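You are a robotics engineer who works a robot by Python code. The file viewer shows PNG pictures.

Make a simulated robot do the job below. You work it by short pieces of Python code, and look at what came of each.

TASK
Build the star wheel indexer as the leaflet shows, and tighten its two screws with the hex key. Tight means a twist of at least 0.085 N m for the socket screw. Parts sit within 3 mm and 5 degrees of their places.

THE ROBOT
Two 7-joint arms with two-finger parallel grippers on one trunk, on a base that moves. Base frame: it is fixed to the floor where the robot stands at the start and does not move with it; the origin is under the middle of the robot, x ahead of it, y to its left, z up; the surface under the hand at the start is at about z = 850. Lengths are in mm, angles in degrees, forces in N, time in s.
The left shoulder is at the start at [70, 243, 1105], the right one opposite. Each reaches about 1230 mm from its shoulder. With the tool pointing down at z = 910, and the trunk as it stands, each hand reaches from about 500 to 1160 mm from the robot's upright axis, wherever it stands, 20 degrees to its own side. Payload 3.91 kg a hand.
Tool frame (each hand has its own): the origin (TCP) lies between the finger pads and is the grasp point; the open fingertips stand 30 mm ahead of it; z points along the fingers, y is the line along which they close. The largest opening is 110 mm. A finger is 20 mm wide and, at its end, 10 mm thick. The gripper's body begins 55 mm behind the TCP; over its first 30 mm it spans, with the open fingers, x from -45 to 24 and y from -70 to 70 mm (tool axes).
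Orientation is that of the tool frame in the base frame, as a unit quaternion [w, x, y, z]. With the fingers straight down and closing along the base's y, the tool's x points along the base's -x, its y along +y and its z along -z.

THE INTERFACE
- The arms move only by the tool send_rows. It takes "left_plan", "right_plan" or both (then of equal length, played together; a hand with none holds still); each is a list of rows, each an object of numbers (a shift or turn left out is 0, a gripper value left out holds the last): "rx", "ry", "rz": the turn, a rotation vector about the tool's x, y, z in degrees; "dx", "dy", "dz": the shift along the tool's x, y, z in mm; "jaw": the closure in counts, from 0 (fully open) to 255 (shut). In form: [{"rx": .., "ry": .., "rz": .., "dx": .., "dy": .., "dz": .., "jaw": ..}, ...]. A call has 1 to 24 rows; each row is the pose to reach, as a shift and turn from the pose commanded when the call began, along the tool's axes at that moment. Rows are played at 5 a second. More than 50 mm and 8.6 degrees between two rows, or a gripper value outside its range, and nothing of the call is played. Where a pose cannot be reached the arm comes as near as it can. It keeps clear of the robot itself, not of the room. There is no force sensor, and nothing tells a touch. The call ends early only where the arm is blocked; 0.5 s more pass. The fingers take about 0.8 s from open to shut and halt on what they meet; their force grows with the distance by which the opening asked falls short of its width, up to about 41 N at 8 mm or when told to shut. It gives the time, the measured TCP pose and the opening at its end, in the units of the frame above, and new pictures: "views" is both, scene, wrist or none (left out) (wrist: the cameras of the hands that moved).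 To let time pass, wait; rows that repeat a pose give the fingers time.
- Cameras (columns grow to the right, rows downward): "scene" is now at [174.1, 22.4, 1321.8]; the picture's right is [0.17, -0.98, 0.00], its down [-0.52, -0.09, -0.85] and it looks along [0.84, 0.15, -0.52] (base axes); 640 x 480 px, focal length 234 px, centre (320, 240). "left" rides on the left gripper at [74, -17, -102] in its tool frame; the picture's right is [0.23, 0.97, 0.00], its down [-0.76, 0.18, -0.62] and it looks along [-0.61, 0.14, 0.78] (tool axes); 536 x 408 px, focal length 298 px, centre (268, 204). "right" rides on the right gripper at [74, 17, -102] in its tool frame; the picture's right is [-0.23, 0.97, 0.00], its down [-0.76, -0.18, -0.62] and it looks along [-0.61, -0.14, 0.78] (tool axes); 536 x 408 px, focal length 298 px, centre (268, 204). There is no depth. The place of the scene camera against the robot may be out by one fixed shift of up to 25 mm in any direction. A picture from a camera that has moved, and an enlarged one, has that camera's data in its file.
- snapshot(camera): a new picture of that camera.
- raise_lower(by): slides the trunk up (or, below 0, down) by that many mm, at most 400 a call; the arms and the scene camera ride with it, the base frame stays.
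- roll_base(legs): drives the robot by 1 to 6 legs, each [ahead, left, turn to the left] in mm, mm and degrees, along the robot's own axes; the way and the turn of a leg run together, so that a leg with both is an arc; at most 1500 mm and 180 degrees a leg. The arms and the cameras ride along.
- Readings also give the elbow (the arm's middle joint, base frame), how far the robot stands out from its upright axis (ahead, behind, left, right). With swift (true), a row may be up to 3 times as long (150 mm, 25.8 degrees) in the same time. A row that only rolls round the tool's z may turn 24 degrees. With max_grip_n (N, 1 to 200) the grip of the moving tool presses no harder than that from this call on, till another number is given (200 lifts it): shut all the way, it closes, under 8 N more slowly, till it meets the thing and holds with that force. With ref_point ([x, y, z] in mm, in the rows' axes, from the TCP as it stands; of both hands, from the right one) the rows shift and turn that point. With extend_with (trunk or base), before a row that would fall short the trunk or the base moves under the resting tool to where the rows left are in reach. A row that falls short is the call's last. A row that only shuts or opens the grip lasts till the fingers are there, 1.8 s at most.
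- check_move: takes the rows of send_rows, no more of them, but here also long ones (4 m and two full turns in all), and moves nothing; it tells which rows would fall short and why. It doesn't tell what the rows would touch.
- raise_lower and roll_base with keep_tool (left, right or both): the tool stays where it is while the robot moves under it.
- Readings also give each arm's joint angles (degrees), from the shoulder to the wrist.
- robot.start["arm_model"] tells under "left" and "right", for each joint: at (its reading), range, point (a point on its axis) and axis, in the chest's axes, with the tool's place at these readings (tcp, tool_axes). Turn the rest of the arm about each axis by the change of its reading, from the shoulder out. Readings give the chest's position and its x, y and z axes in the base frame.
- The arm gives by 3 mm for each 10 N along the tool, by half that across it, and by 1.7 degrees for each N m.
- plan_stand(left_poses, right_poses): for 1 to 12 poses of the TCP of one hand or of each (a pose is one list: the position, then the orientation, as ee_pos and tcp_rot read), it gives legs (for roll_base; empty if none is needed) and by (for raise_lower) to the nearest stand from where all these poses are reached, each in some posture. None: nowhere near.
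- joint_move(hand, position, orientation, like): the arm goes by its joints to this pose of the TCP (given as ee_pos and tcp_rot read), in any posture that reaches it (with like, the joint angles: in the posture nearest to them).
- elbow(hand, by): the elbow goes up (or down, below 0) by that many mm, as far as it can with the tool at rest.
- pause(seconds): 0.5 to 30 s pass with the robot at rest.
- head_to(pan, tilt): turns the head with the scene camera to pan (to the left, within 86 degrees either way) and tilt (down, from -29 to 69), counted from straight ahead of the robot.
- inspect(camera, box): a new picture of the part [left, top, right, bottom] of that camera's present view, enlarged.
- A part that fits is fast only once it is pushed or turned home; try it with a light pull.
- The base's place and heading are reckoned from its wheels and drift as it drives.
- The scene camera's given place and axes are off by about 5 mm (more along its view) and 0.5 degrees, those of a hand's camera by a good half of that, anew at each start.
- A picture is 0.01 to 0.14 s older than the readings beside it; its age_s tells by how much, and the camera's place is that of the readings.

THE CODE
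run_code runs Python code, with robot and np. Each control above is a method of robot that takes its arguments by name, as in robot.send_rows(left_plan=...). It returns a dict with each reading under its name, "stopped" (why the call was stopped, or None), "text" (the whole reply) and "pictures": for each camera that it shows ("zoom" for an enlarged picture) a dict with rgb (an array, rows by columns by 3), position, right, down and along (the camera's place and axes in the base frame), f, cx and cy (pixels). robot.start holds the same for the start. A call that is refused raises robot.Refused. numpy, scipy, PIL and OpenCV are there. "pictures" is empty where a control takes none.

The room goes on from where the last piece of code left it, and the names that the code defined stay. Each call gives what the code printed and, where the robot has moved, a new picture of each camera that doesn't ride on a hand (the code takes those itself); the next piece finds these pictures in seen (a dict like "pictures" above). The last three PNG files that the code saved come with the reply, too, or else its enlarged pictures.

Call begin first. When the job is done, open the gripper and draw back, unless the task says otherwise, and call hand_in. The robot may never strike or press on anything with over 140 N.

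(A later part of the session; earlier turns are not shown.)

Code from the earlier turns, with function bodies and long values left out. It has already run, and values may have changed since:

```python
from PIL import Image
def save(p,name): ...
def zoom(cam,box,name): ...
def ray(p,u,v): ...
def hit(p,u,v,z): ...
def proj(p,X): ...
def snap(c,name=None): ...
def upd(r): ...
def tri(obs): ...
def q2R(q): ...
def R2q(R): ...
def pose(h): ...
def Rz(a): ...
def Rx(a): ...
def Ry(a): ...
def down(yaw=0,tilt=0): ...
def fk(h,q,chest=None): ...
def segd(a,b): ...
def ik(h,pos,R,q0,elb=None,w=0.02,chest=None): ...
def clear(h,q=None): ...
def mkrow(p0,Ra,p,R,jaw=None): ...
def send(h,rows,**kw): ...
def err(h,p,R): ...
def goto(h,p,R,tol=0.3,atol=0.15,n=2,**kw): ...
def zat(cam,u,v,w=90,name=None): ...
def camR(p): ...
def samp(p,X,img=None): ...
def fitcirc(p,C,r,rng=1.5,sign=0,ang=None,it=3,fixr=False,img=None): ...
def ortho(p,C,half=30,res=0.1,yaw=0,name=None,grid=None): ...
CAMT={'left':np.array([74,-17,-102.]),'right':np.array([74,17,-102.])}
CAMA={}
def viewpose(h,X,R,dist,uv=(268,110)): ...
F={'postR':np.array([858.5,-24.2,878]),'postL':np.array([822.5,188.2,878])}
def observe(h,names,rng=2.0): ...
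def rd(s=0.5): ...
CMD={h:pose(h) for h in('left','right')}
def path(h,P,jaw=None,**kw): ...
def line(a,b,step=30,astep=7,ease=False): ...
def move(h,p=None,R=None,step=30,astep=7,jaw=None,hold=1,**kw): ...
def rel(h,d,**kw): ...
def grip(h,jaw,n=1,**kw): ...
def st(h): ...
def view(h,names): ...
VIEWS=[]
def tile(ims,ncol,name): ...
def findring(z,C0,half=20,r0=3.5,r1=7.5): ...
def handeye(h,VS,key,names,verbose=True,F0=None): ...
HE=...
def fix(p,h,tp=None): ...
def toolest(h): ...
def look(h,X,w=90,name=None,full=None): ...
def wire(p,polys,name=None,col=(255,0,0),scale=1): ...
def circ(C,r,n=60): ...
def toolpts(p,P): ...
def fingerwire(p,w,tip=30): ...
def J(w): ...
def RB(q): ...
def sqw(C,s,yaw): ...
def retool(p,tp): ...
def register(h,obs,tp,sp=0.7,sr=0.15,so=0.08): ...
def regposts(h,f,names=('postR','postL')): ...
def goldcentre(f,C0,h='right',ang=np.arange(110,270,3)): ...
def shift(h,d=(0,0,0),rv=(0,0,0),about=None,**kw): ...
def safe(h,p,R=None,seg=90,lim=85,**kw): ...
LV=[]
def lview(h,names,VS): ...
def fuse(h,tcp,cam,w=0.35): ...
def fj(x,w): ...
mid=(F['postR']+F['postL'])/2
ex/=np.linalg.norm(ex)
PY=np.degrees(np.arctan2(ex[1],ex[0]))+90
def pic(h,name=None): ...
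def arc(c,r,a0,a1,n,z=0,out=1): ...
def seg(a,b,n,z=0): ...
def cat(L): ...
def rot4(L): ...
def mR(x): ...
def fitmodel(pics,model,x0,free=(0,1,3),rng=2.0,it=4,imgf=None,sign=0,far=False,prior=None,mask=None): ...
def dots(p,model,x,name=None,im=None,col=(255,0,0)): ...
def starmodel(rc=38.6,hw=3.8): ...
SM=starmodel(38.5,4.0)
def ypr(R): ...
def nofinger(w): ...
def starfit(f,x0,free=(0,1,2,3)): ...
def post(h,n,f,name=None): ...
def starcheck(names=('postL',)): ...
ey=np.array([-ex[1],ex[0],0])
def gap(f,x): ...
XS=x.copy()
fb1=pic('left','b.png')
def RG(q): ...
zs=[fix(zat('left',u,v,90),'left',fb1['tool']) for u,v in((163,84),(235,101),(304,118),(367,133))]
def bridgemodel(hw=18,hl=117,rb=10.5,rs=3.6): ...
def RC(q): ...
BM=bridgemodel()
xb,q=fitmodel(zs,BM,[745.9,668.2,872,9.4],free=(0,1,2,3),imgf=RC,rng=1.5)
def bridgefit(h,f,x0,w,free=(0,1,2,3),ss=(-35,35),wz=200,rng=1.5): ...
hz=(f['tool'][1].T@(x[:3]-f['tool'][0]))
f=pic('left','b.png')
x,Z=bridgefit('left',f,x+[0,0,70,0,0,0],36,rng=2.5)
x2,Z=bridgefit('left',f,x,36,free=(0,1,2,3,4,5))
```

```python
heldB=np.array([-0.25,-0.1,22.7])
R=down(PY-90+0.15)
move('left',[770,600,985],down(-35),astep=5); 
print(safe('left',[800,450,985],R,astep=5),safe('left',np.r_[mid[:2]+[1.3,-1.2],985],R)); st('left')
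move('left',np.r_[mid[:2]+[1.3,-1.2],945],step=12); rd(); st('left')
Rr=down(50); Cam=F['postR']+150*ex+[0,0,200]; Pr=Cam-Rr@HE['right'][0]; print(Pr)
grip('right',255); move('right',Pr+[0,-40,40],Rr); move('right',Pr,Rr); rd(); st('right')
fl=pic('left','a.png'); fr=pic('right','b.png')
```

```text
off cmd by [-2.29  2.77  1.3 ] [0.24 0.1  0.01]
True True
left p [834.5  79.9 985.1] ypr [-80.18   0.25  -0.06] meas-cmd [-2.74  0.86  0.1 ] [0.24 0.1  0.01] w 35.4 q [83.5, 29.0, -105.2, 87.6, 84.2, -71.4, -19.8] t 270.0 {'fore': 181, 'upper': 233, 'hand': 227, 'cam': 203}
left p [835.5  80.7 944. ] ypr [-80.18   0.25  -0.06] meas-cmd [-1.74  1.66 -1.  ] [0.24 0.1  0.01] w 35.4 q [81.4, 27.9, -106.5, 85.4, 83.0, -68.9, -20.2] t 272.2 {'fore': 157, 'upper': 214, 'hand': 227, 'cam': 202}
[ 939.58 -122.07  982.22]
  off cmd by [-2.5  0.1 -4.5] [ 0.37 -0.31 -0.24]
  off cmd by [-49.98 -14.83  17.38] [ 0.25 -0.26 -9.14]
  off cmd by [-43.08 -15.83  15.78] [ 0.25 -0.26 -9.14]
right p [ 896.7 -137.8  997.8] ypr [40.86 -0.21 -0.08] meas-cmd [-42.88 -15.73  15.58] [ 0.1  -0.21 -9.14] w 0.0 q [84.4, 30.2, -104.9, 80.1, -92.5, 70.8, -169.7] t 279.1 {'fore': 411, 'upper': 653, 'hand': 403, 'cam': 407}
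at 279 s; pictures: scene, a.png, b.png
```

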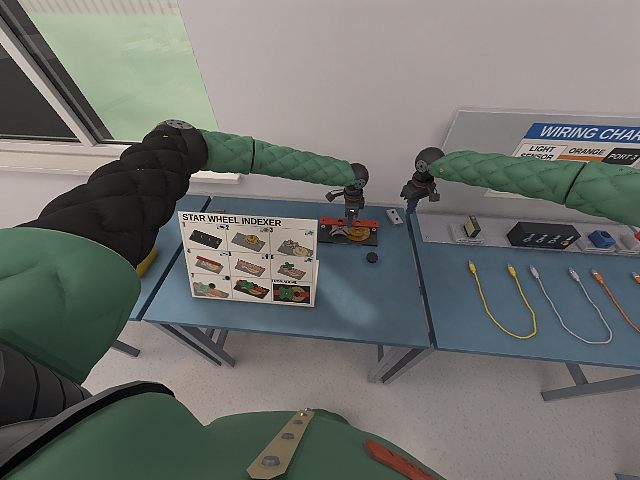

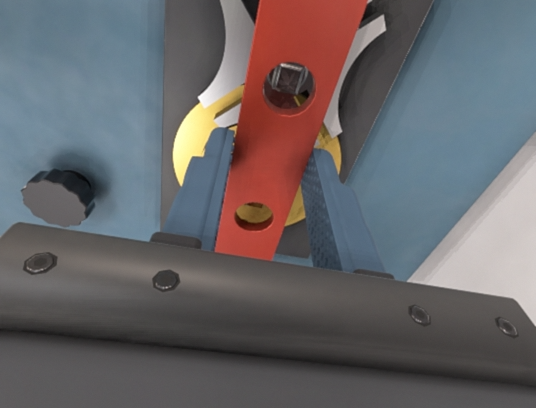

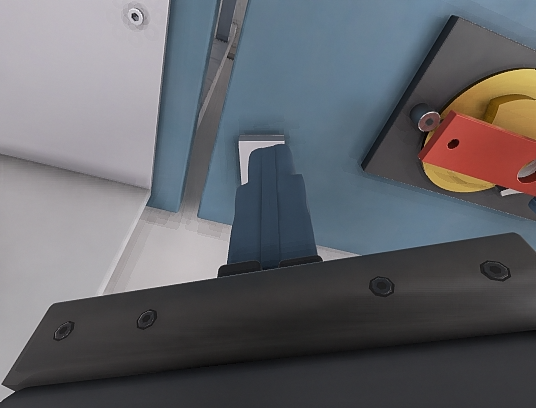

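```python
CMD['right']=pose('right')
def path(h,P,jaw=None,**kw):
    for i in range(0,len(P),24):
        ch=P[i:i+24]; b=CMD[h]
        r=send(h,[mkrow(b[0],b[1],a,c,jaw) for a,c in ch],**kw)
        if r['stopped']:
            print(r['text']); CMD[h]=pose(h); return r
        CMD[h]=ch[-1]
        e,a=err(h,*CMD[h])
        if np.linalg.norm(e)>14 or np.linalg.norm(a)>3:
            print('FELL SHORT',-e,-a); print(r['text']); CMD[h]=pose(h); r['stopped']='short'; return r
    if np.linalg.norm(e)>4.5 or np.linalg.norm(a)>1: print('  off cmd by',-e,-a)
    return r
def notbridge(xb,m0,mar=1.5):
    def m(p,P):
        B=np.array([[a,b,c] for a in(-118,118) for b in(-18-mar,18+mar) for c in(0,-8)])@mR(xb).T+xb[:3]
        t=p['position']; al=p['along']
        # test by intersecting the rays with the bridge's top and bottom planes
        ok=np.ones(len(P),bool)
        for dz in(0,-8):
            d=P-t; X=(t+d*((xb[2]+dz-t[2])/d[:,2])[:,None]-xb[:3])@Rz(xb[3])
            ok&=~((abs(X[:,0])<117+mar)&(abs(X[:,1])<18+mar))
        return ok&m0(p,P)
    return m
GM=cat([arc((0,0),56.1,0,357,120)])
def bridgecheck():
    f=pic('left'); P,R=f['tool']
    x,Z=bridgefit('left',f,[*toolpts(f,heldB),ypr(R)[0]-0.15],36,free=(0,1,3))
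    z=retool(look('left',F['pinL']-[0,8,6],300,full=f),f['tool'])
    xs,q=fitmodel(z,SM,XS,free=(0,1,3),mask=notbridge(x,nofinger(36)),rng=2.5); print(' star',xs,q)
    e=x[:3]-Rz(x[3])@[35,0,0]-xs[:3]; print('  LEFT: hole-star along',round(e@ex,2),'across',round(e@ey,2),'yaw',round(x[3]-(PY-90)-(xs[3]-XS[3]),2),'z',round(x[2],1))
    g=pic('right'); zp=look('right',F['postR']+[0,0,10],140,full=g)
    C0,m=findring(zp,F['postR'],half=16,r1=8); C,r,ee=fitcirc(zp,C0,3.2,rng=1,sign=1)
    xr,q=fitmodel(zp,BM,x,free=(0,1),imgf=RC,rng=2.5); e2=xr[:3]+Rz(xr[3])@[105,0,0]-C
    print('  RIGHT: post off',(C-F['postR'])[:2],round(ee,3),q,'hole-post along',round(e2@ex,2),'across',round(e2@ey,2))
    tile([dots(z,BM,x,im=dots(z,SM,xs),col=(255,255,0)),dots(zp,BM,xr,im=wire(zp,[circ(C,r)]),col=(255,255,0))],2,'a.png')
    return x,e,e2
x,e,e2=bridgecheck()
```

```text
bridge [835.29  80.9  921.5  -80.38   0.     0.  ] {'n': 128, 'med': 0.124, 'bias': -0.05, 'inl': 0.59} in tool [-0.16 -0.16 22.7 ] tool [-80.19   0.2   -0.09]
 star [830.23 114.94 880.64   9.25   0.     0.  ] {'n': 68, 'med': 0.031, 'bias': 0.013, 'inl': 1.0}
  LEFT: hole-star along -0.6 across -0.69 yaw 0.07 z 921.5
  RIGHT: post off [-0.   -0.09] 0.043 {'n': 60, 'med': 0.143, 'bias': -0.137, 'inl': 0.52} hole-post along 0.51 across -0.77
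at 279 s; pictures: a.png
```

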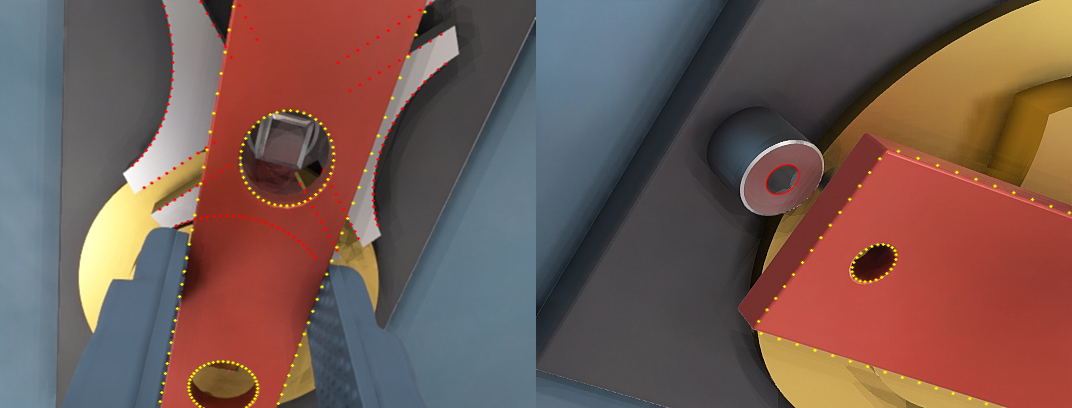

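```python
shift('left',0.72*ey+0.45*ex+[0,0,-4],step=3); shift('left',[0,0,-13.5],step=4); rd(); st('left')
x,e,e2=bridgecheck()
```

```text
left p [835.4  81.2 926.7] ypr [-80.18   0.18  -0.15] meas-cmd [-2.63  2.48 -0.8 ] [0.15 0.18 0.01] w 35.4 q [80.0, 27.4, -106.6, 84.2, 82.1, -68.0, -20.5] t 281.9 {'fore': 148, 'upper': 204, 'hand': 229, 'cam': 206}
 bridge [835.16  80.67 904.35 -80.26   0.     0.  ] {'n': 128, 'med': 0.095, 'bias': -0.053, 'inl': 0.72} in tool [-0.24 -0.21 22.7 ] tool [-80.19   0.19  -0.09]
 star [828.65 115.31 880.64   9.3    0.     0.  ] {'n': 70, 'med': 0.05, 'bias': -0.038, 'inl': 0.96}
  LEFT: hole-star along 0.24 across 0.55 yaw 0.14 z 904.3
  RIGHT: post off [-6.78  6.3 ] 0.175 {'n': 80, 'med': 0.144, 'bias': -0.129, 'inl': 0.5} hole-post along 7.85 across 6.44
at 282 s; pictures: scene, a.png
```

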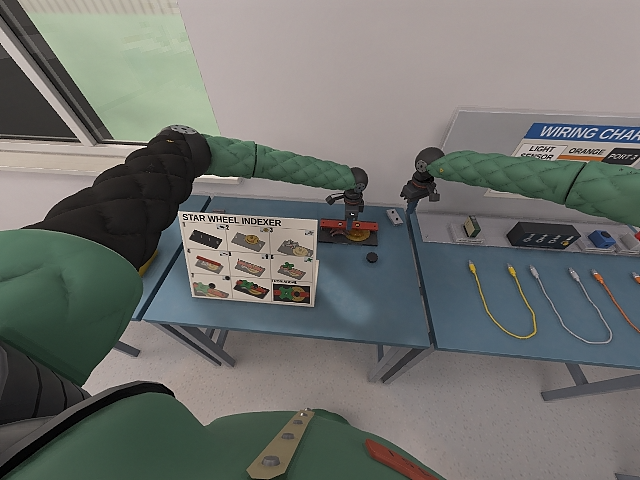

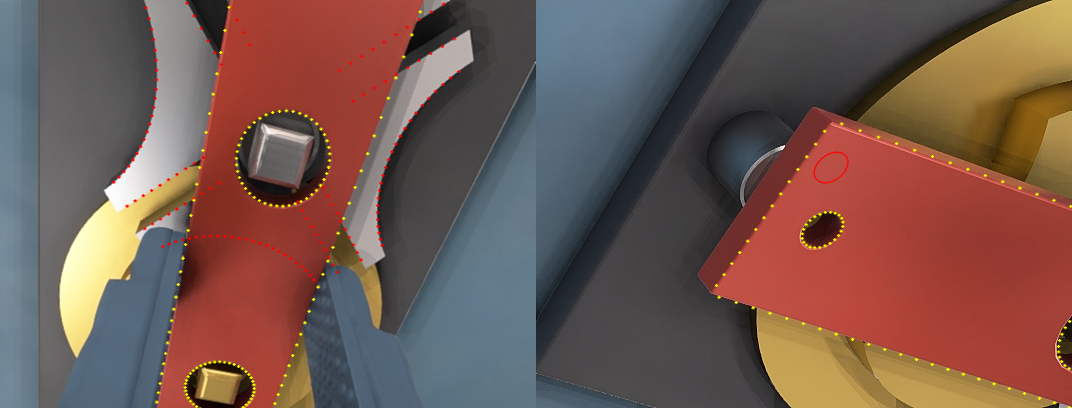

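```python
def platemodel(hl,hw): return cat([seg((-hl+3,-hw),(hl-3,-hw),80),seg((hl-3,hw),(-hl+3,hw),80),seg((hl,-hw+3),(hl,hw-3),45),seg((-hl,hw-3),(-hl,-hw+3),45)])
def BR_(q): a=np.asarray(q['rgb'],float); return a[...,2]-a[...,0]
PP=[]
for v in [VIEWS[i] for i in (5,6,9,10)]+[LV[i] for i in (0,1,5,9,10)]:
    h=v['h']; tp=fuse(h,v['tcp'],v['cam']); f=fix(v['full'],h,tp)
    ob=[(F[n],f,a*297.8+268,b*297.8+204) for n,a,b in v['obs']]
    if len(ob)==2: PP.append(retool(f,register(h,ob,tp)))
for hl,hw in ((120,65),(120.5,65.3),(119.5,64.7)):
    print(hl,hw,fitmodel(PP,platemodel(hl,hw),[*mid[:2],864,PY-90],free=(0,1,2,3),far=True,imgf=BR_,sign=1,mask=nofinger(110),rng=3))
```

```text
reg [-0.13 -0.05  0.19 -0.03  0.02  0.05] res [ 0.    0.   -0.01 -0.  ]
  reg [-0.14  0.39  0.36  0.05  0.01 -0.12] res [-0.01  0.    0.01 -0.  ]
  reg [-0.19  0.32 -0.21  0.05  0.03  0.01] res [ 0. -0. -0. -0.]
  reg [-0.09  0.08 -0.67 -0.03  0.01  0.08] res [ 0.01  0.01 -0.01 -0.01]
  reg [-0.26  0.19  0.24  0.02  0.03  0.08] res [-0.    0.    0.01 -0.  ]
  reg [-1.   -0.02 -0.71  0.01  0.11 -0.04] res [ 0.01 -0.01 -0.   -0.01]
  reg [ 0.04 -0.06 -0.16 -0.03 -0.01  0.02] res [-0.  0.  0. -0.]
  reg [ 0.62 -0.31 -0.25 -0.05 -0.08  0.04] res [ 0.01  0.   -0.01  0.  ]
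  reg [-0.26 -0.18  0.09 -0.04  0.04 -0.01] res [-0.  0. -0. -0.]
120 65 (array([835.89,  80.23, 864.83, -80.37,   0.  ,   0.  ]), {'n': 1516, 'med': 0.105, 'bias': 0.024, 'inl': 0.79})
120.5 65.3 (array([836.  ,  80.22, 863.98, -80.37,   0.  ,   0.  ]), {'n': 1515, 'med': 0.104, 'bias': -0.012, 'inl': 0.81})
119.5 64.7 (array([835.79,  80.27, 865.7 , -80.37,   0.  ,   0.  ]), {'n': 1517, 'med': 0.121, 'bias': 0.051, 'inl': 0.69})
at 282 s; pictures: none, as the robot has not moved
```

```python
PM=platemodel(120.1,65.1); XP=np.array([835.92,80.23,864.6,-80.37,0,0])
def applyoff(tp,x,x0):
    Q=mR(x0)@mR(x).T; return x0[:3]+Q@(tp[0]-x[:3]),Q@tp[1]
def regplate(h,f,w,pts,xb=None,wz=150,free=(0,1,2,3),show=None,far=False,rng=2.5):
    Z=[retool(look(h,XP[:3]+Rz(XP[3])@[a,b,0],wz,full=f),f['tool']) for a,b in pts]
    m=nofinger(w) if xb is None else notbridge(xb,nofinger(w))
    x,q=fitmodel(Z,PM,XP,free=free,mask=m,rng=rng,far=far,prior=[{0:.03,1:.03,2:.15,3:.5}[k] for k in free]); print('  plate off',(x-XP)[:4],q)
    if show: tile([dots(z,PM,x) for z in Z],len(Z),show)
    return applyoff(f['tool'],x,XP)
def rightend(x):
    g=pic('right'); tp=regplate('right',g,0,[(110,-50),(110,50)],x,show='b.png',free=(0,1,3)); g=retool(g,tp)
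    zp=retool(look('right',F['postR']+[0,0,10]-ex*15,160,full=g),tp)
    xr,q=fitmodel(zp,BM,x,free=(0,1),imgf=RC,rng=2.5); e2=xr[:3]+Rz(xr[3])@[105,0,0]-F['postR']
    print('  RIGHT:',q,'hole-post along',round(e2@ex,2),'across',round(e2@ey,2)); return e2,dots(zp,BM,xr,col=(255,255,0))
def bridgecheck():
    f=pic('left'); P,R=f['tool']
    x,Z=bridgefit('left',f,[*toolpts(f,heldB),ypr(R)[0]-0.15],36,free=(0,1,3))
    z=retool(look('left',F['pinL']-[0,8,6],300,full=f),f['tool'])
    xs,q=fitmodel(z,SM,XS,free=(0,1,3),mask=notbridge(x,nofinger(36)),rng=2.5); print(' star',xs,q)
    e=x[:3]-Rz(x[3])@[35,0,0]-xs[:3]; print('  LEFT: hole-star along',round(e@ex,2),'across',round(e@ey,2),'yaw',round(x[3]-(PY-90)-(xs[3]-XS[3]),2),'z',round(x[2],1))
    x2=x.copy(); x2[:2]+=(XS-xs)[:2]
    e2,im=rightend(x2)
    tile([dots(z,BM,x,im=dots(z,SM,xs),col=(255,255,0)),im],2,'a.png')
    return x,e,e2
x,e,e2=bridgecheck()
```

```text
bridge [835.16  80.65 904.35 -80.27   0.     0.  ] {'n': 128, 'med': 0.09, 'bias': -0.059, 'inl': 0.7} in tool [-0.26 -0.21 22.7 ] tool [-80.19   0.19  -0.09]
 star [828.65 115.31 880.64   9.31   0.     0.  ] {'n': 70, 'med': 0.056, 'bias': -0.034, 'inl': 0.96}
  LEFT: hole-star along 0.26 across 0.56 yaw 0.12 z 904.3
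  plate off [-0.44  0.74  0.    0.17] {'n': 101, 'med': 0.077, 'bias': -0.031, 'inl': 0.64}
  RIGHT: {'n': 127, 'med': 0.146, 'bias': -0.144, 'inl': 0.54} hole-post along 1.35 across 0.8
at 282 s; pictures: b.png, a.png
```

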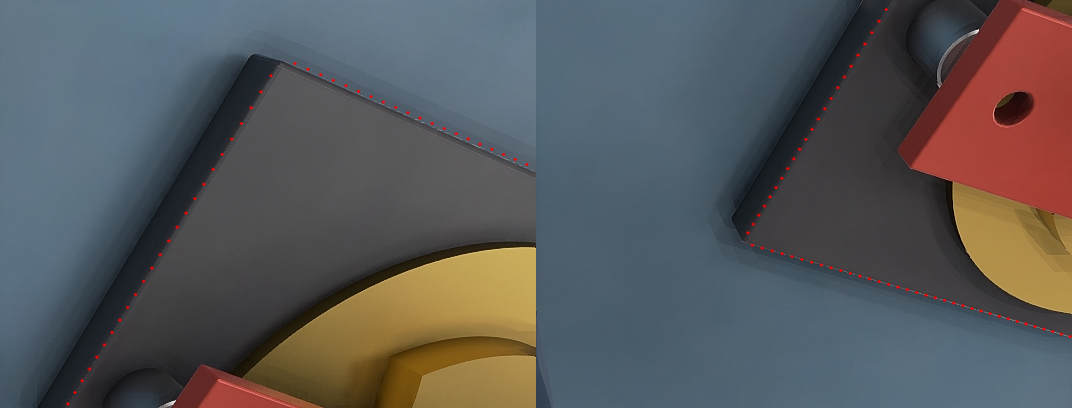

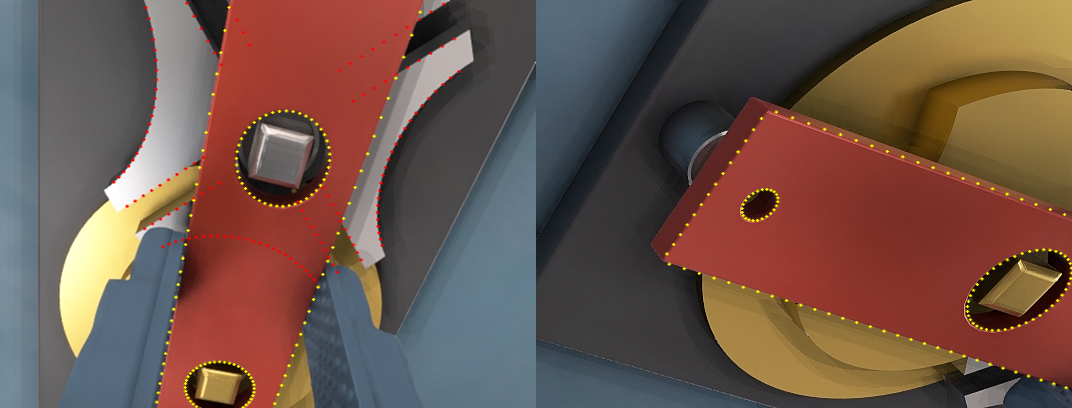

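```python
shift('left',-0.55*ey-0.35*ex+[0,0,-1],[0,0,-0.1],step=3); shift('left',[0,0,-7],step=2); rd(); st('left')
x,e,e2=bridgecheck()
```

```text
left p [835.5  81.4 918.8] ypr [-80.18   0.25  -0.06] meas-cmd [-1.93  2.43 -0.7 ] [0.24 0.1  0.11] w 35.4 q [79.5, 27.3, -106.7, 83.9, 81.7, -67.6, -20.4] t 284.4 {'fore': 144, 'upper': 200, 'hand': 228, 'cam': 206}
 bridge [835.    80.85 896.53 -80.27   0.     0.  ] {'n': 128, 'med': 0.097, 'bias': -0.071, 'inl': 0.58} in tool [-0.44 -0.24 22.7 ] tool [-80.18   0.23  -0.04]
 star [829.86 115.18 880.64   9.27   0.     0.  ] {'n': 72, 'med': 0.045, 'bias': -0.02, 'inl': 1.0}
  LEFT: hole-star along -0.29 across -0.73 yaw 0.16 z 896.5
  plate off [-0.58  0.73  0.    0.2 ] {'n': 101, 'med': 0.072, 'bias': -0.039, 'inl': 0.7}
  RIGHT: {'n': 135, 'med': 0.16, 'bias': -0.154, 'inl': 0.44} hole-post along 0.76 across -0.33
at 284 s; pictures: scene, b.png, a.png
```

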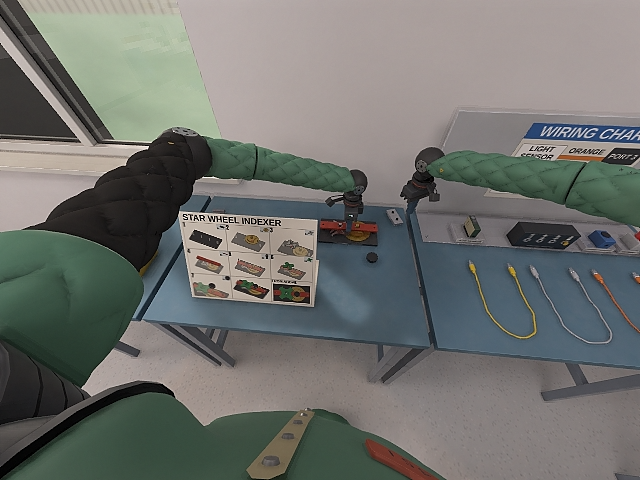

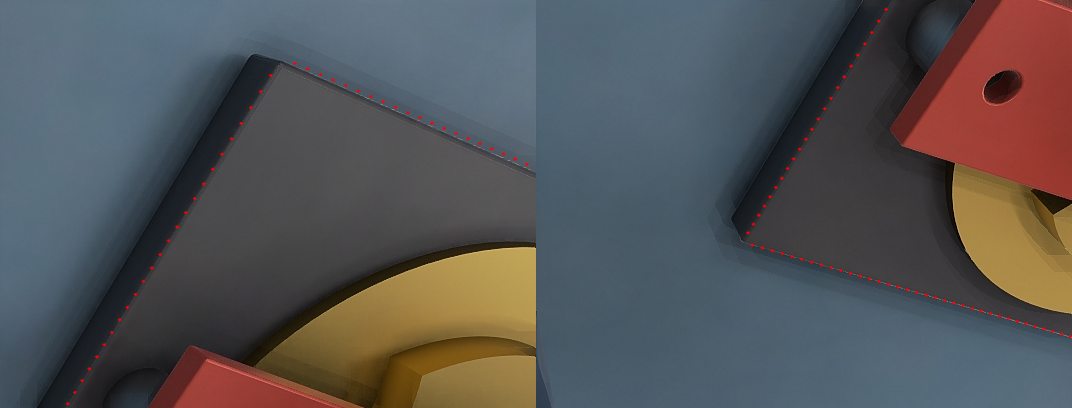

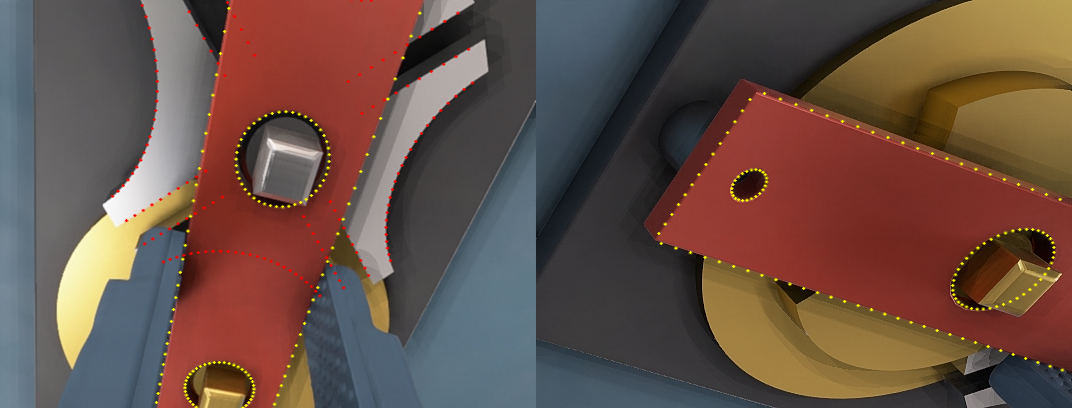

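```python
shift('left',0.35*ey+0.2*ex+[0,0,-2.5],[0,0,-0.08],step=2); rd(); st('left')
x,e,e2=bridgecheck()
```

```text
left p [835.6  82.4 916.7] ypr [-80.18   0.18  -0.15] meas-cmd [-2.2   3.57 -0.3 ] [0.15 0.18 0.19] w 35.4 q [79.2, 27.2, -106.6, 83.6, 81.6, -67.5, -20.6] t 285.9 {'fore': 142, 'upper': 197, 'hand': 228, 'cam': 207}
 bridge [834.91  81.37 894.11 -80.41   0.     0.  ] {'n': 128, 'med': 0.109, 'bias': -0.045, 'inl': 0.58} in tool [-0.27 -0.41 22.7 ] tool [-80.16   0.15  -0.12]
 star [829.81 115.12 880.64   9.33   0.     0.  ] {'n': 74, 'med': 0.107, 'bias': 0.107, 'inl': 0.61}
  LEFT: hole-star along -0.88 across -0.6 yaw -0.04 z 894.1
  plate off [-0.19  0.79  0.    0.11] {'n': 101, 'med': 0.071, 'bias': -0.05, 'inl': 0.63}
  RIGHT: {'n': 137, 'med': 0.1, 'bias': -0.057, 'inl': 0.6} hole-post along 1.1 across -0.7
at 286 s; pictures: scene, b.png, a.png
```

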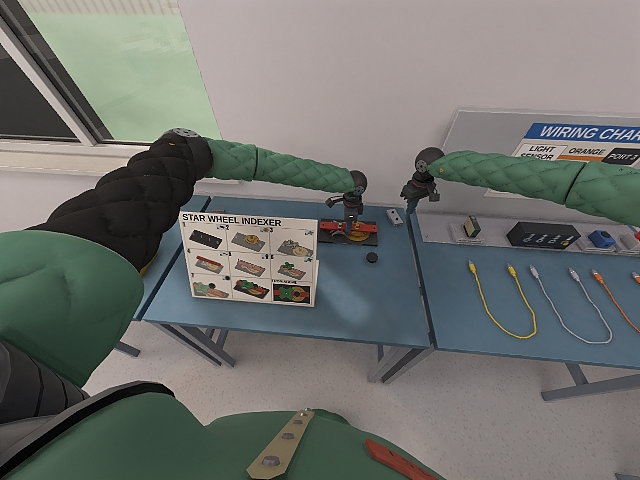

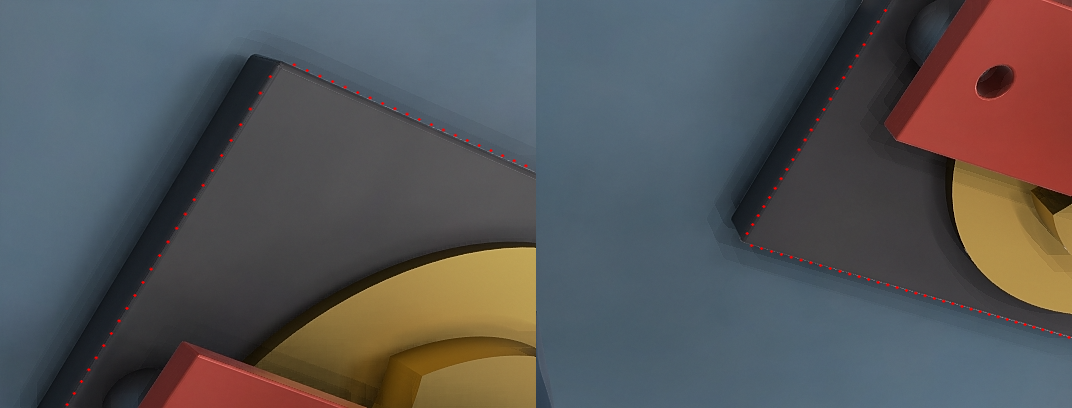

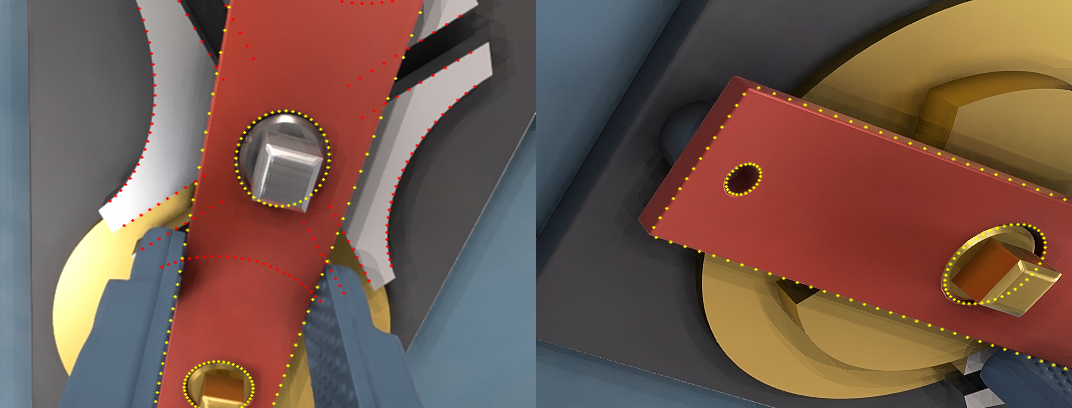

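```python
shift('left',0.5*ey+0.4*ex+[0,0,-2.2],step=2); rd(); st('left')
x,e,e2=bridgecheck()
```

```text
left p [835.1  80.2 915.8] ypr [-80.18   0.09  -0.07] meas-cmd [-3.26  1.68  1.  ] [0.07 0.09 0.19] w 35.4 q [79.1, 27.1, -106.6, 83.4, 81.6, -67.4, -20.7] t 287.0 {'fore': 140, 'upper': 196, 'hand': 227, 'cam': 207}
 bridge [834.94  79.56 893.39 -80.16   0.     0.  ] {'n': 128, 'med': 0.127, 'bias': -0.054, 'inl': 0.52} in tool [-0.43 -0.23 22.7 ] tool [-80.16   0.07  -0.06]
 star [829.3  114.2  880.64   9.32   0.     0.  ] {'n': 73, 'med': 0.073, 'bias': 0.073, 'inl': 0.92}
  LEFT: hole-star along 0.1 across -0.36 yaw 0.22 z 893.4
  plate off [-0.32  0.78  0.    0.15] {'n': 101, 'med': 0.072, 'bias': -0.049, 'inl': 0.6}
  RIGHT: {'n': 137, 'med': 0.153, 'bias': -0.117, 'inl': 0.5} hole-post along 1.39 across -0.11
at 287 s; pictures: scene, b.png, a.png
```

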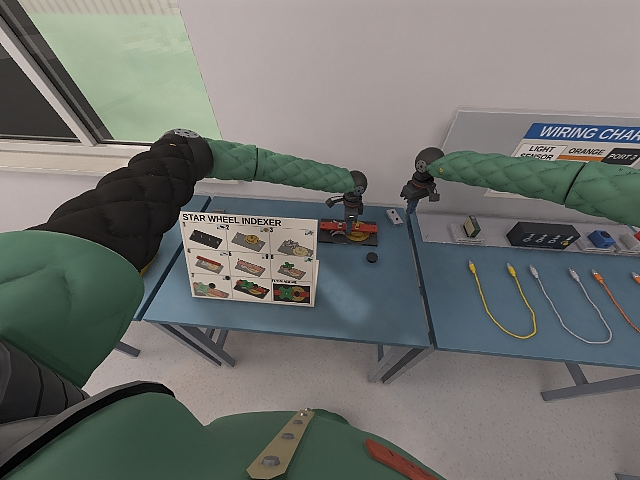

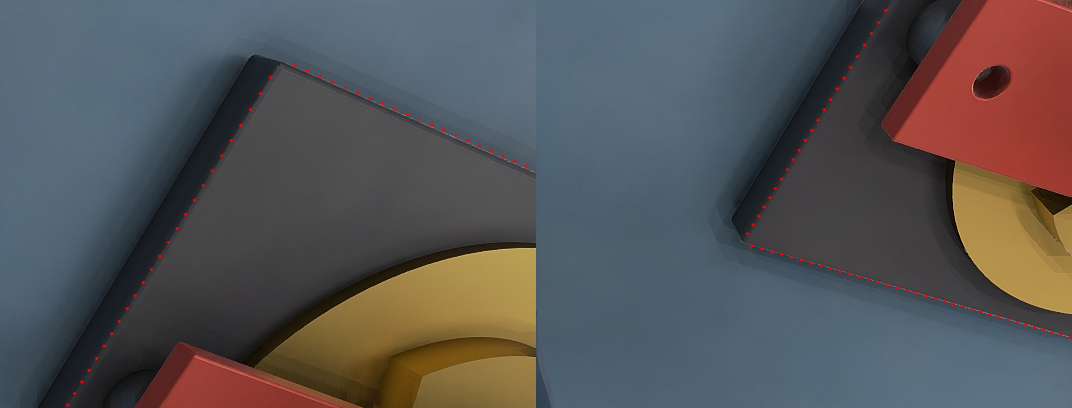

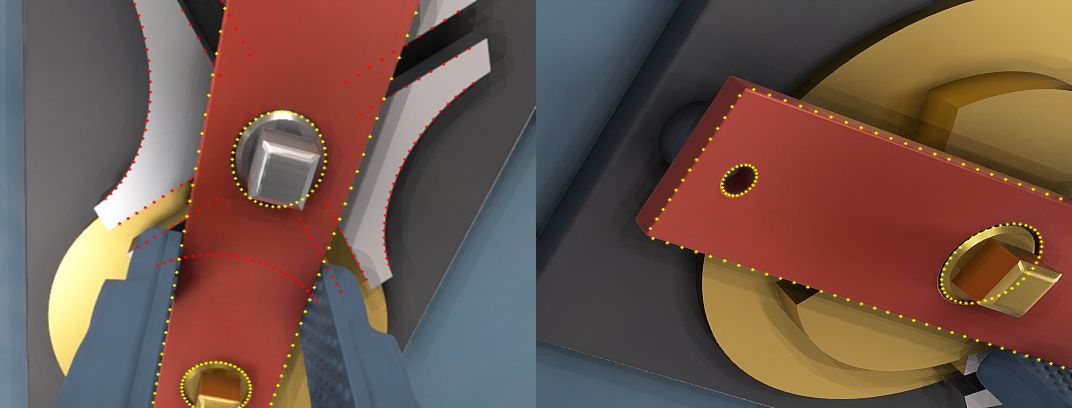

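```python
grip('left',J(40)); grip('left',J(60)); shift('left',[0,0,50],step=12); 
def above(h,X,yaw,dist=175,tilt=12):
    R=down(yaw,tilt); return np.array(X,float)+[0,0,dist]-R@HE[h][0],R
P,R=above('left',F['postL'],-80,185); print(P); safe('left',P,R); rd(); st('left')
P,R=above('right',F['postR'],10,185); print(P); move('right',P,R); rd(); st('right')
fl=pic('left'); zl=look('left',F['postL']+[0,0,8],90,'a.png',fl)
fr=pic('right'); zr=look('right',F['postR']+[0,0,8],90,'b.png',fr)
```

```text
off cmd by [-1.66  4.28 -1.9 ] [0.15 0.18 0.19]
[844.36 139.18 957.3 ]
left p [843.4 139.3 954.9] ypr [-80.13  12.3    0.  ] meas-cmd [-0.96  0.12 -2.4 ] [ 0.3   0.05 -0.13] w 60.3 q [84.0, 28.1, -110.0, 84.1, 81.3, -77.8, -20.8] t 293.0 {'fore': 175, 'upper': 237, 'hand': 232, 'cam': 216}
[909.3  -28.8  953.48]
right p [910.  -27.8 954.5] ypr [ 9.9  12.   -0.23] meas-cmd [0.7  1.   1.02] [-0.22 -0.04 -0.06] w 0.0 q [80.0, 15.2, -103.6, 62.1, -84.3, 80.3, -143.3] t 295.9 {'fore': 360, 'upper': 539, 'hand': 360, 'cam': 307}
at 296 s; pictures: scene, a.png, b.png
```

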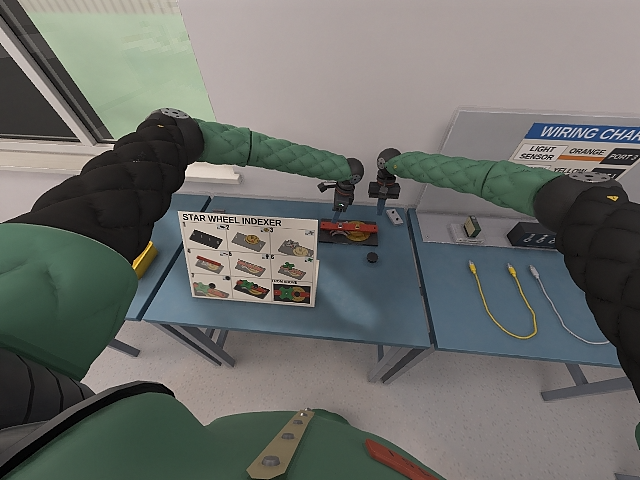

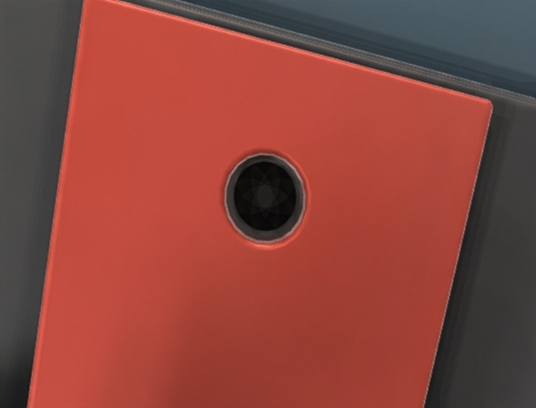

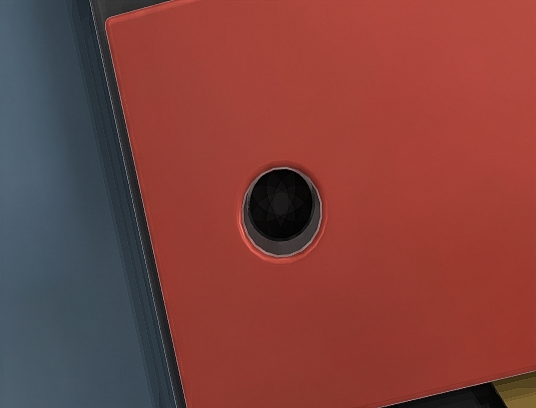

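```python
for h in('left','right'): CAMT[h],CAMA[h]=HE[h]
HR=F['postR']+[0,0,8]; HL=F['postL']+[0,0,8]
R=down(-100,-28); P=viewpose('left',HR+[0,0,10],R,340,(268,170)); print(P,Rz(-PY)@P,Rz(-PY)@(P+R@CAMT['left']),Rz(-PY)@(P+R@[0,0,-190]))
grip('left',0)
print(safe('left',[840,220,1010],down(-90)),safe('left',P,R)); st('left')
S1=np.array([956,-114.2,871.5]); S2=np.array([995.3,-93.7,871.5])
grip('right',J(30))
move('right',[920,-70,975],down(10)); move('right',[S1[0],S1[1],930],down(10)); rd(); st('right')
g=pic('right'); za=look('right',S1,90,full=g); zb=look('right',S2,90,full=g)
def gam(q,k=0.5):
    q=dict(q); q['rgb']=(255*(np.asarray(q['rgb'])/255.)**k).astype('uint8'); return q
tile([gam(za)['rgb'],gam(zb)['rgb']],2,'a.png'); pic('left','b.png');
```

```text
[ 860.8   159.31 1019.17] [ 875.33   12.64 1019.17] [ 895.24  121.57 1073.74] [ 905.34   96.64 1186.93]
  off cmd by [-1.46  2.32 -3.6 ] [ 0.14  0.03 -0.13]
True True
left p [ 860.5  159.4 1017.9] ypr [-99.82 -27.69  -0.17] meas-cmd [-0.3   0.09 -1.27] [0.33 0.1  0.1 ] w 110.0 q [76.8, 40.4, -93.3, 84.5, 105.6, -62.3, -63.2] t 301.9 {'fore': 170, 'upper': 202, 'hand': 249, 'cam': 277}
right p [ 954.7 -114.7  929. ] ypr [ 9.76 -0.11 -0.01] meas-cmd [-1.3 -0.5 -1. ] [ 0.01 -0.11 -0.24] w 30.0 q [79.9, 21.4, -105.6, 63.3, -90.5, 67.9, -146.5] t 305.8 {'fore': 420, 'upper': 585, 'hand': 427, 'cam': 384}
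at 306 s; pictures: scene, a.png, b.png
```

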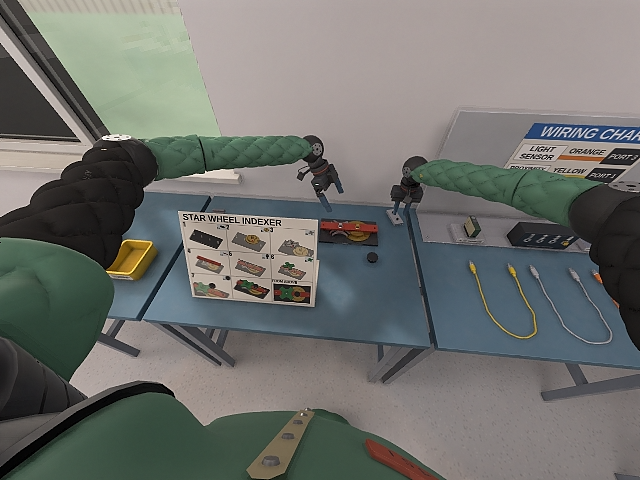

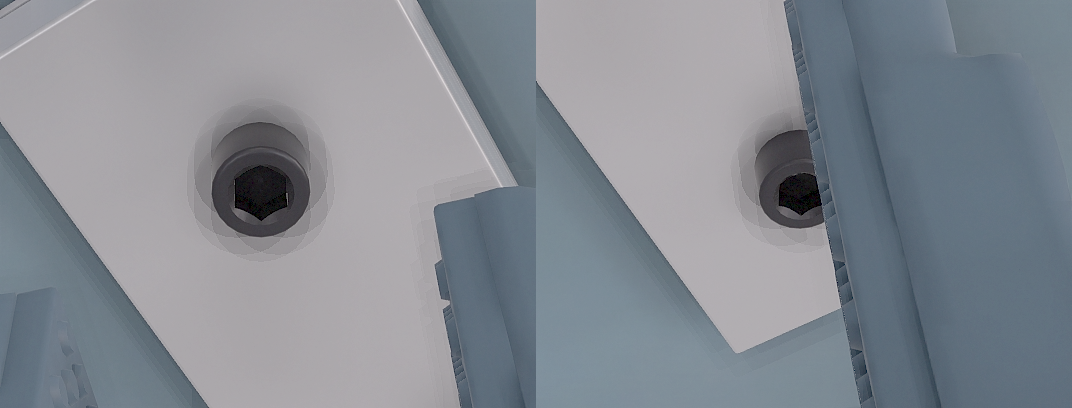

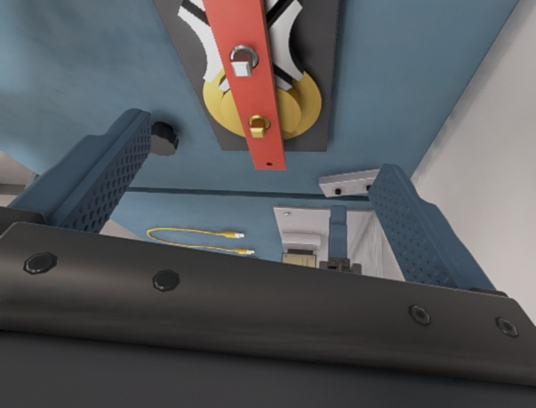

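```python
R=down(-97,-40); P=viewpose('left',HR+[0,0,10],R,380,(268,175)); print(P,Rz(-PY)@P,Rz(-PY)@(P+R@CAMT['left']),Rz(-PY)@(P+R@[0,0,-190]))
print(safe('left',P,R)); rd(); st('left')
g=pic('right'); za=look('right',S1,90,full=g)
def GR(q): return np.sqrt(np.asarray(q['rgb'],float).mean(2))*16
for zz in (870,871.5,873):
    print(fitcirc(za,hit(za,261,191,zz),5,rng=0.8,ang=np.arange(-75,95,4),img=GR(za),sign=1),fitcirc(za,hit(za,261,170,zz-6),5,rng=0.8,ang=np.arange(125,250,4),img=GR(za),sign=1))
fl=pic('left','b.png'); zl=look('left',S1,90,'a.png',fl)
```

```text
[852.33 219.47 985.61] [877.07  73.37 985.61] [ 893.82  191.78 1016.27] [ 912.08  190.38 1131.16]
True
left p [850.7 220.9 984.8] ypr [-97.16 -39.77   0.  ] meas-cmd [-1.63  1.43 -0.81] [ 0.23 -0.03 -0.16] w 110.0 q [69.3, 45.8, -87.3, 82.1, 116.6, -59.6, -75.5] t 307.9 {'fore': 119, 'upper': 183, 'hand': 260, 'cam': 287}
(array([ 955.54, -114.78,  870.  ]), np.float64(4.871641432751181), 0.014169739512142066) (array([ 955.78, -114.81,  864.  ]), np.float64(5.003497503836869), 0.015851563380111067)
(array([ 954.81, -114.76,  871.5 ]), np.float64(4.823619777820687), 0.014045402001273466) (array([ 955.05, -114.78,  865.5 ]), np.float64(4.950817306074783), 0.014996112730427669)
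(array([ 954.06, -114.74,  873.  ]), np.float64(4.7808762856515425), 0.013419501885180374) (array([ 954.33, -114.76,  867.  ]), np.float64(4.8951097571318), 0.016081497868277506)
at 308 s; pictures: scene, b.png, a.png
```

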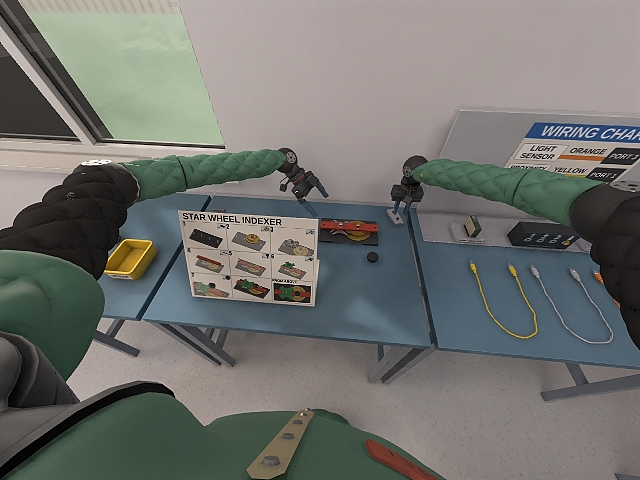

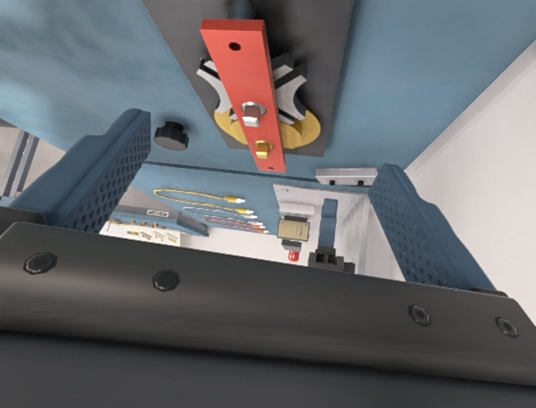

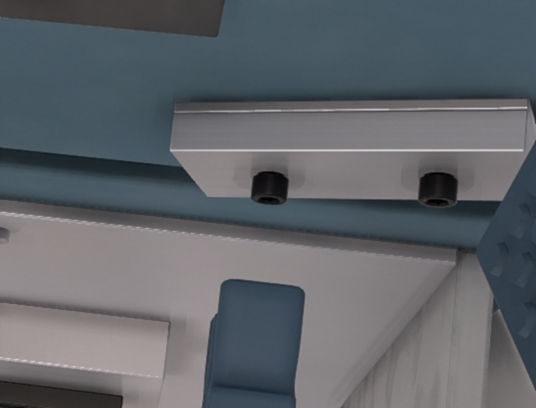

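```python
print(tri([(za,261,191),(zl,270,200)]))
def rfing(w,tp=None):
    q={'tool':tp or pose('right')}; return fingerwire(q,w)
def up(im,name):
    Image.fromarray(np.ascontiguousarray(im[::-1,::-1])).save(name)
im=wire(zl,rfing(30,g['tool'])+[circ([955.2,-114.8,871],5),circ([955.2,-114.8,865],5)],scale=2); up(im,'a.png')
```

```text
(array([ 955.98, -114.86,  870.82]), array([0.97, 0.97]))
at 308 s; pictures: a.png
```

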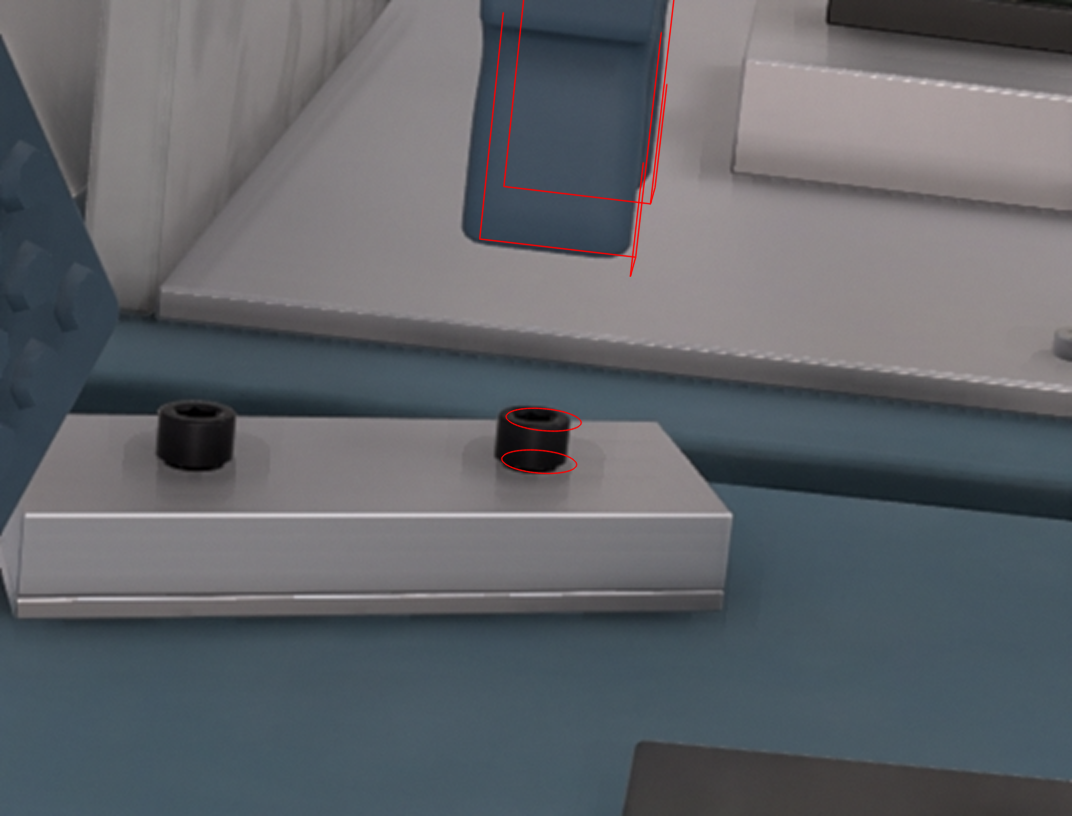

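```python
def headfit(g,C0,h='right',name=None,wz=90,rng=1.5,show=True):
    """far rim of the head's top (r 4.85) seen from the hand camera; z is taken as given"""
    z=retool(look(h,C0,wz,full=g),g['tool']); d=np.array(C0)-z['position']; a0=np.degrees(np.arctan2(d[1],d[0]))
    C,r,e=fitcirc(z,C0,4.85,rng=rng,ang=a0+np.arange(-80,81,4),img=GR(z),sign=1,fixr=True,it=4)
    P,R=g['tool']; print('  head',C,round(e,3),'in tool',R.T@(C-P))
    im=wire(gam(z),[circ(C,4.85)])
    if name: Image.fromarray(im).save(name)
    return C,im
def side(X,w=90,polys=(),name=None,scale=2,h='left'):
    z=look(h,X,w); im=wire(gam(z,0.7),list(polys),scale=scale); im=np.ascontiguousarray(im[::-1,::-1])
    if name: Image.fromarray(im).save(name)
    return z,im
S1=np.array([955.1,-114.8,871.])
g=pic('right'); C,im=headfit(g,S1); d=C-toolpts(g,[0,0,g['tool'][0][2]-871])
shift('right',[d[0],d[1],906-g['tool'][0][2]],step=8); rd()
g=pic('right'); C,im=headfit(g,S1); d=C-toolpts(g,[0,0,g['tool'][0][2]-871])
shift('right',[d[0],d[1],896.3-g['tool'][0][2]],step=4); rd(); st('right')
g=pic('right'); C,im=headfit(g,S1,name='a.png'); side(S1,name='b.png');
```

```text
head [ 955.04 -114.79  871.  ] 0.011 in tool [-0.21 -0.57 58.16]
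  head [ 956.06 -114.74  871.  ] 0.011 in tool [-0.4  -0.06 37.13]
right p [ 957.4 -114.   895.8] ypr [ 9.76 -0.11 -0.01] meas-cmd [0.69 0.71 0.79] [ 0.01 -0.11 -0.24] w 30.0 q [77.8, 20.2, -105.7, 60.3, -90.9, 66.4, -147.9] t 311.7 {'fore': 419, 'upper': 571, 'hand': 431, 'cam': 391}
  head [ 954.34 -114.24  871.  ] 0.152 in tool [ 3.07  0.26 24.46]
at 312 s; pictures: scene, a.png, b.png
```

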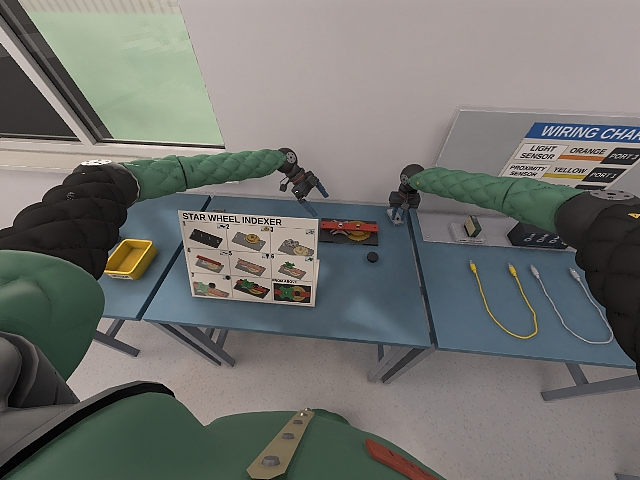

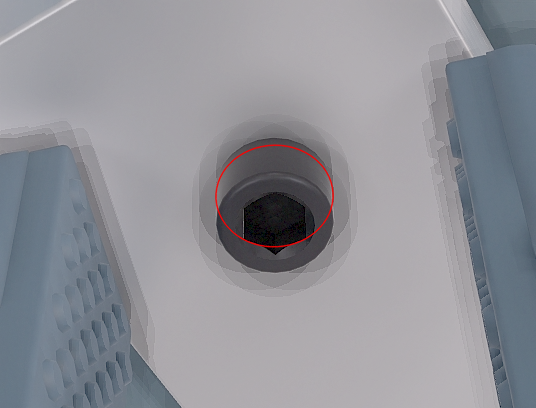

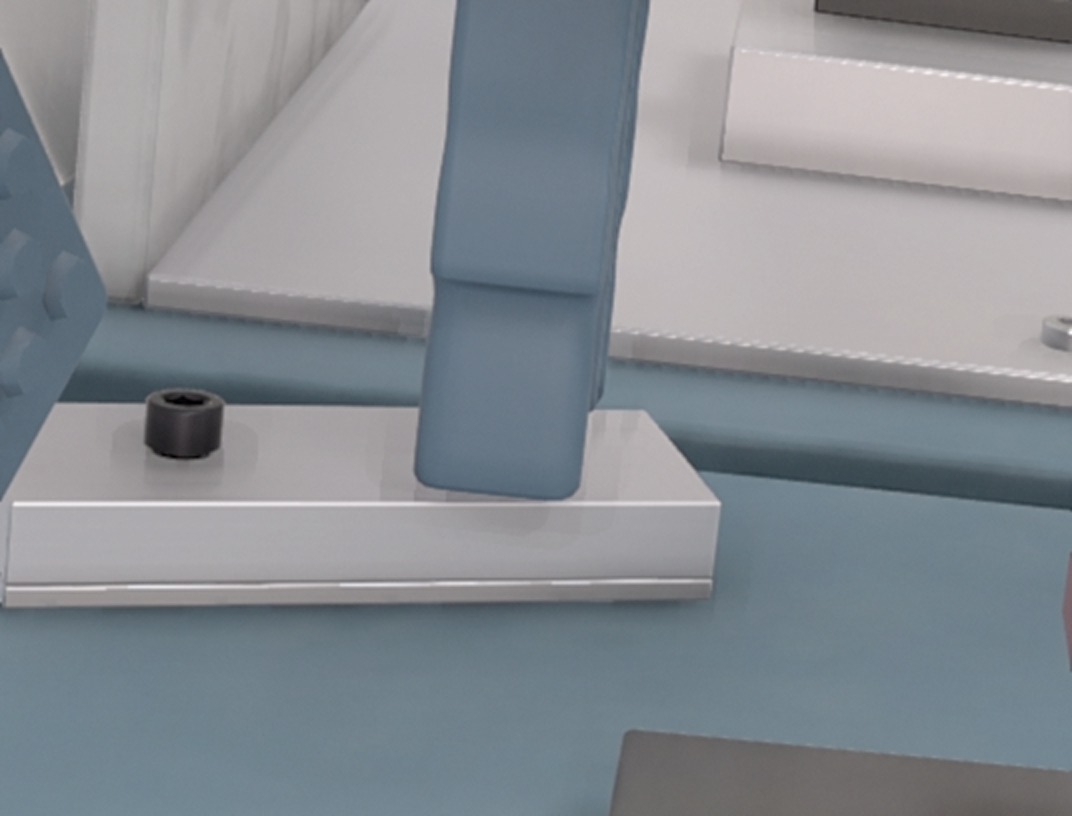

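```python
C,im=headfit(g,toolpts(g,[0,0,24.7]),rng=2)
d=g['tool'][1].T@(C-g['tool'][0])
if np.hypot(d[0],d[1])>0.5: shift('right',CMD['right'][1]@[d[0],d[1],0]); rd()
grip('right',J(16)); grip('right',255,max_grip_n=30); rd(); st('right')
g=pic('right'); C,im=headfit(g,toolpts(g,[0,0,24.7]))
shift('right',[0,0,30],step=5); rd(); st('right')
g=pic('right'); C,im=headfit(g,toolpts(g,[0,0,24.7]),name='a.png'); zs_,_=side(toolpts(g,[0,0,35]),name='b.png')
```

```text
head [ 957.07 -114.34  870.77] 0.01 in tool [ 0.4 -0.3 24.7]
right p [ 957.5 -114.4  896.3] ypr [ 9.87  0.12 -0.1 ] meas-cmd [1.13 0.68 1.29] [-0.12  0.1  -0.13] w 8.8 q [77.8, 20.0, -105.7, 60.0, -90.7, 66.7, -148.1] t 314.9 {'fore': 418, 'upper': 569, 'hand': 431, 'cam': 390}
  head [ 956.52 -114.77  871.35] 0.021 in tool [ 0.7   0.04 24.7 ]
right p [ 957.  -115.1  925.3] ypr [ 9.87  0.12 -0.1 ] meas-cmd [ 0.63 -0.02  0.29] [-0.12  0.1  -0.13] w 8.8 q [79.6, 21.2, -105.3, 62.6, -90.5, 68.3, -147.0] t 317.5 {'fore': 422, 'upper': 582, 'hand': 431, 'cam': 387}
  head [ 956.47 -115.1   900.49] 0.016 in tool [ 0.67  0.04 24.7 ]
at 318 s; pictures: scene, a.png, b.png
```

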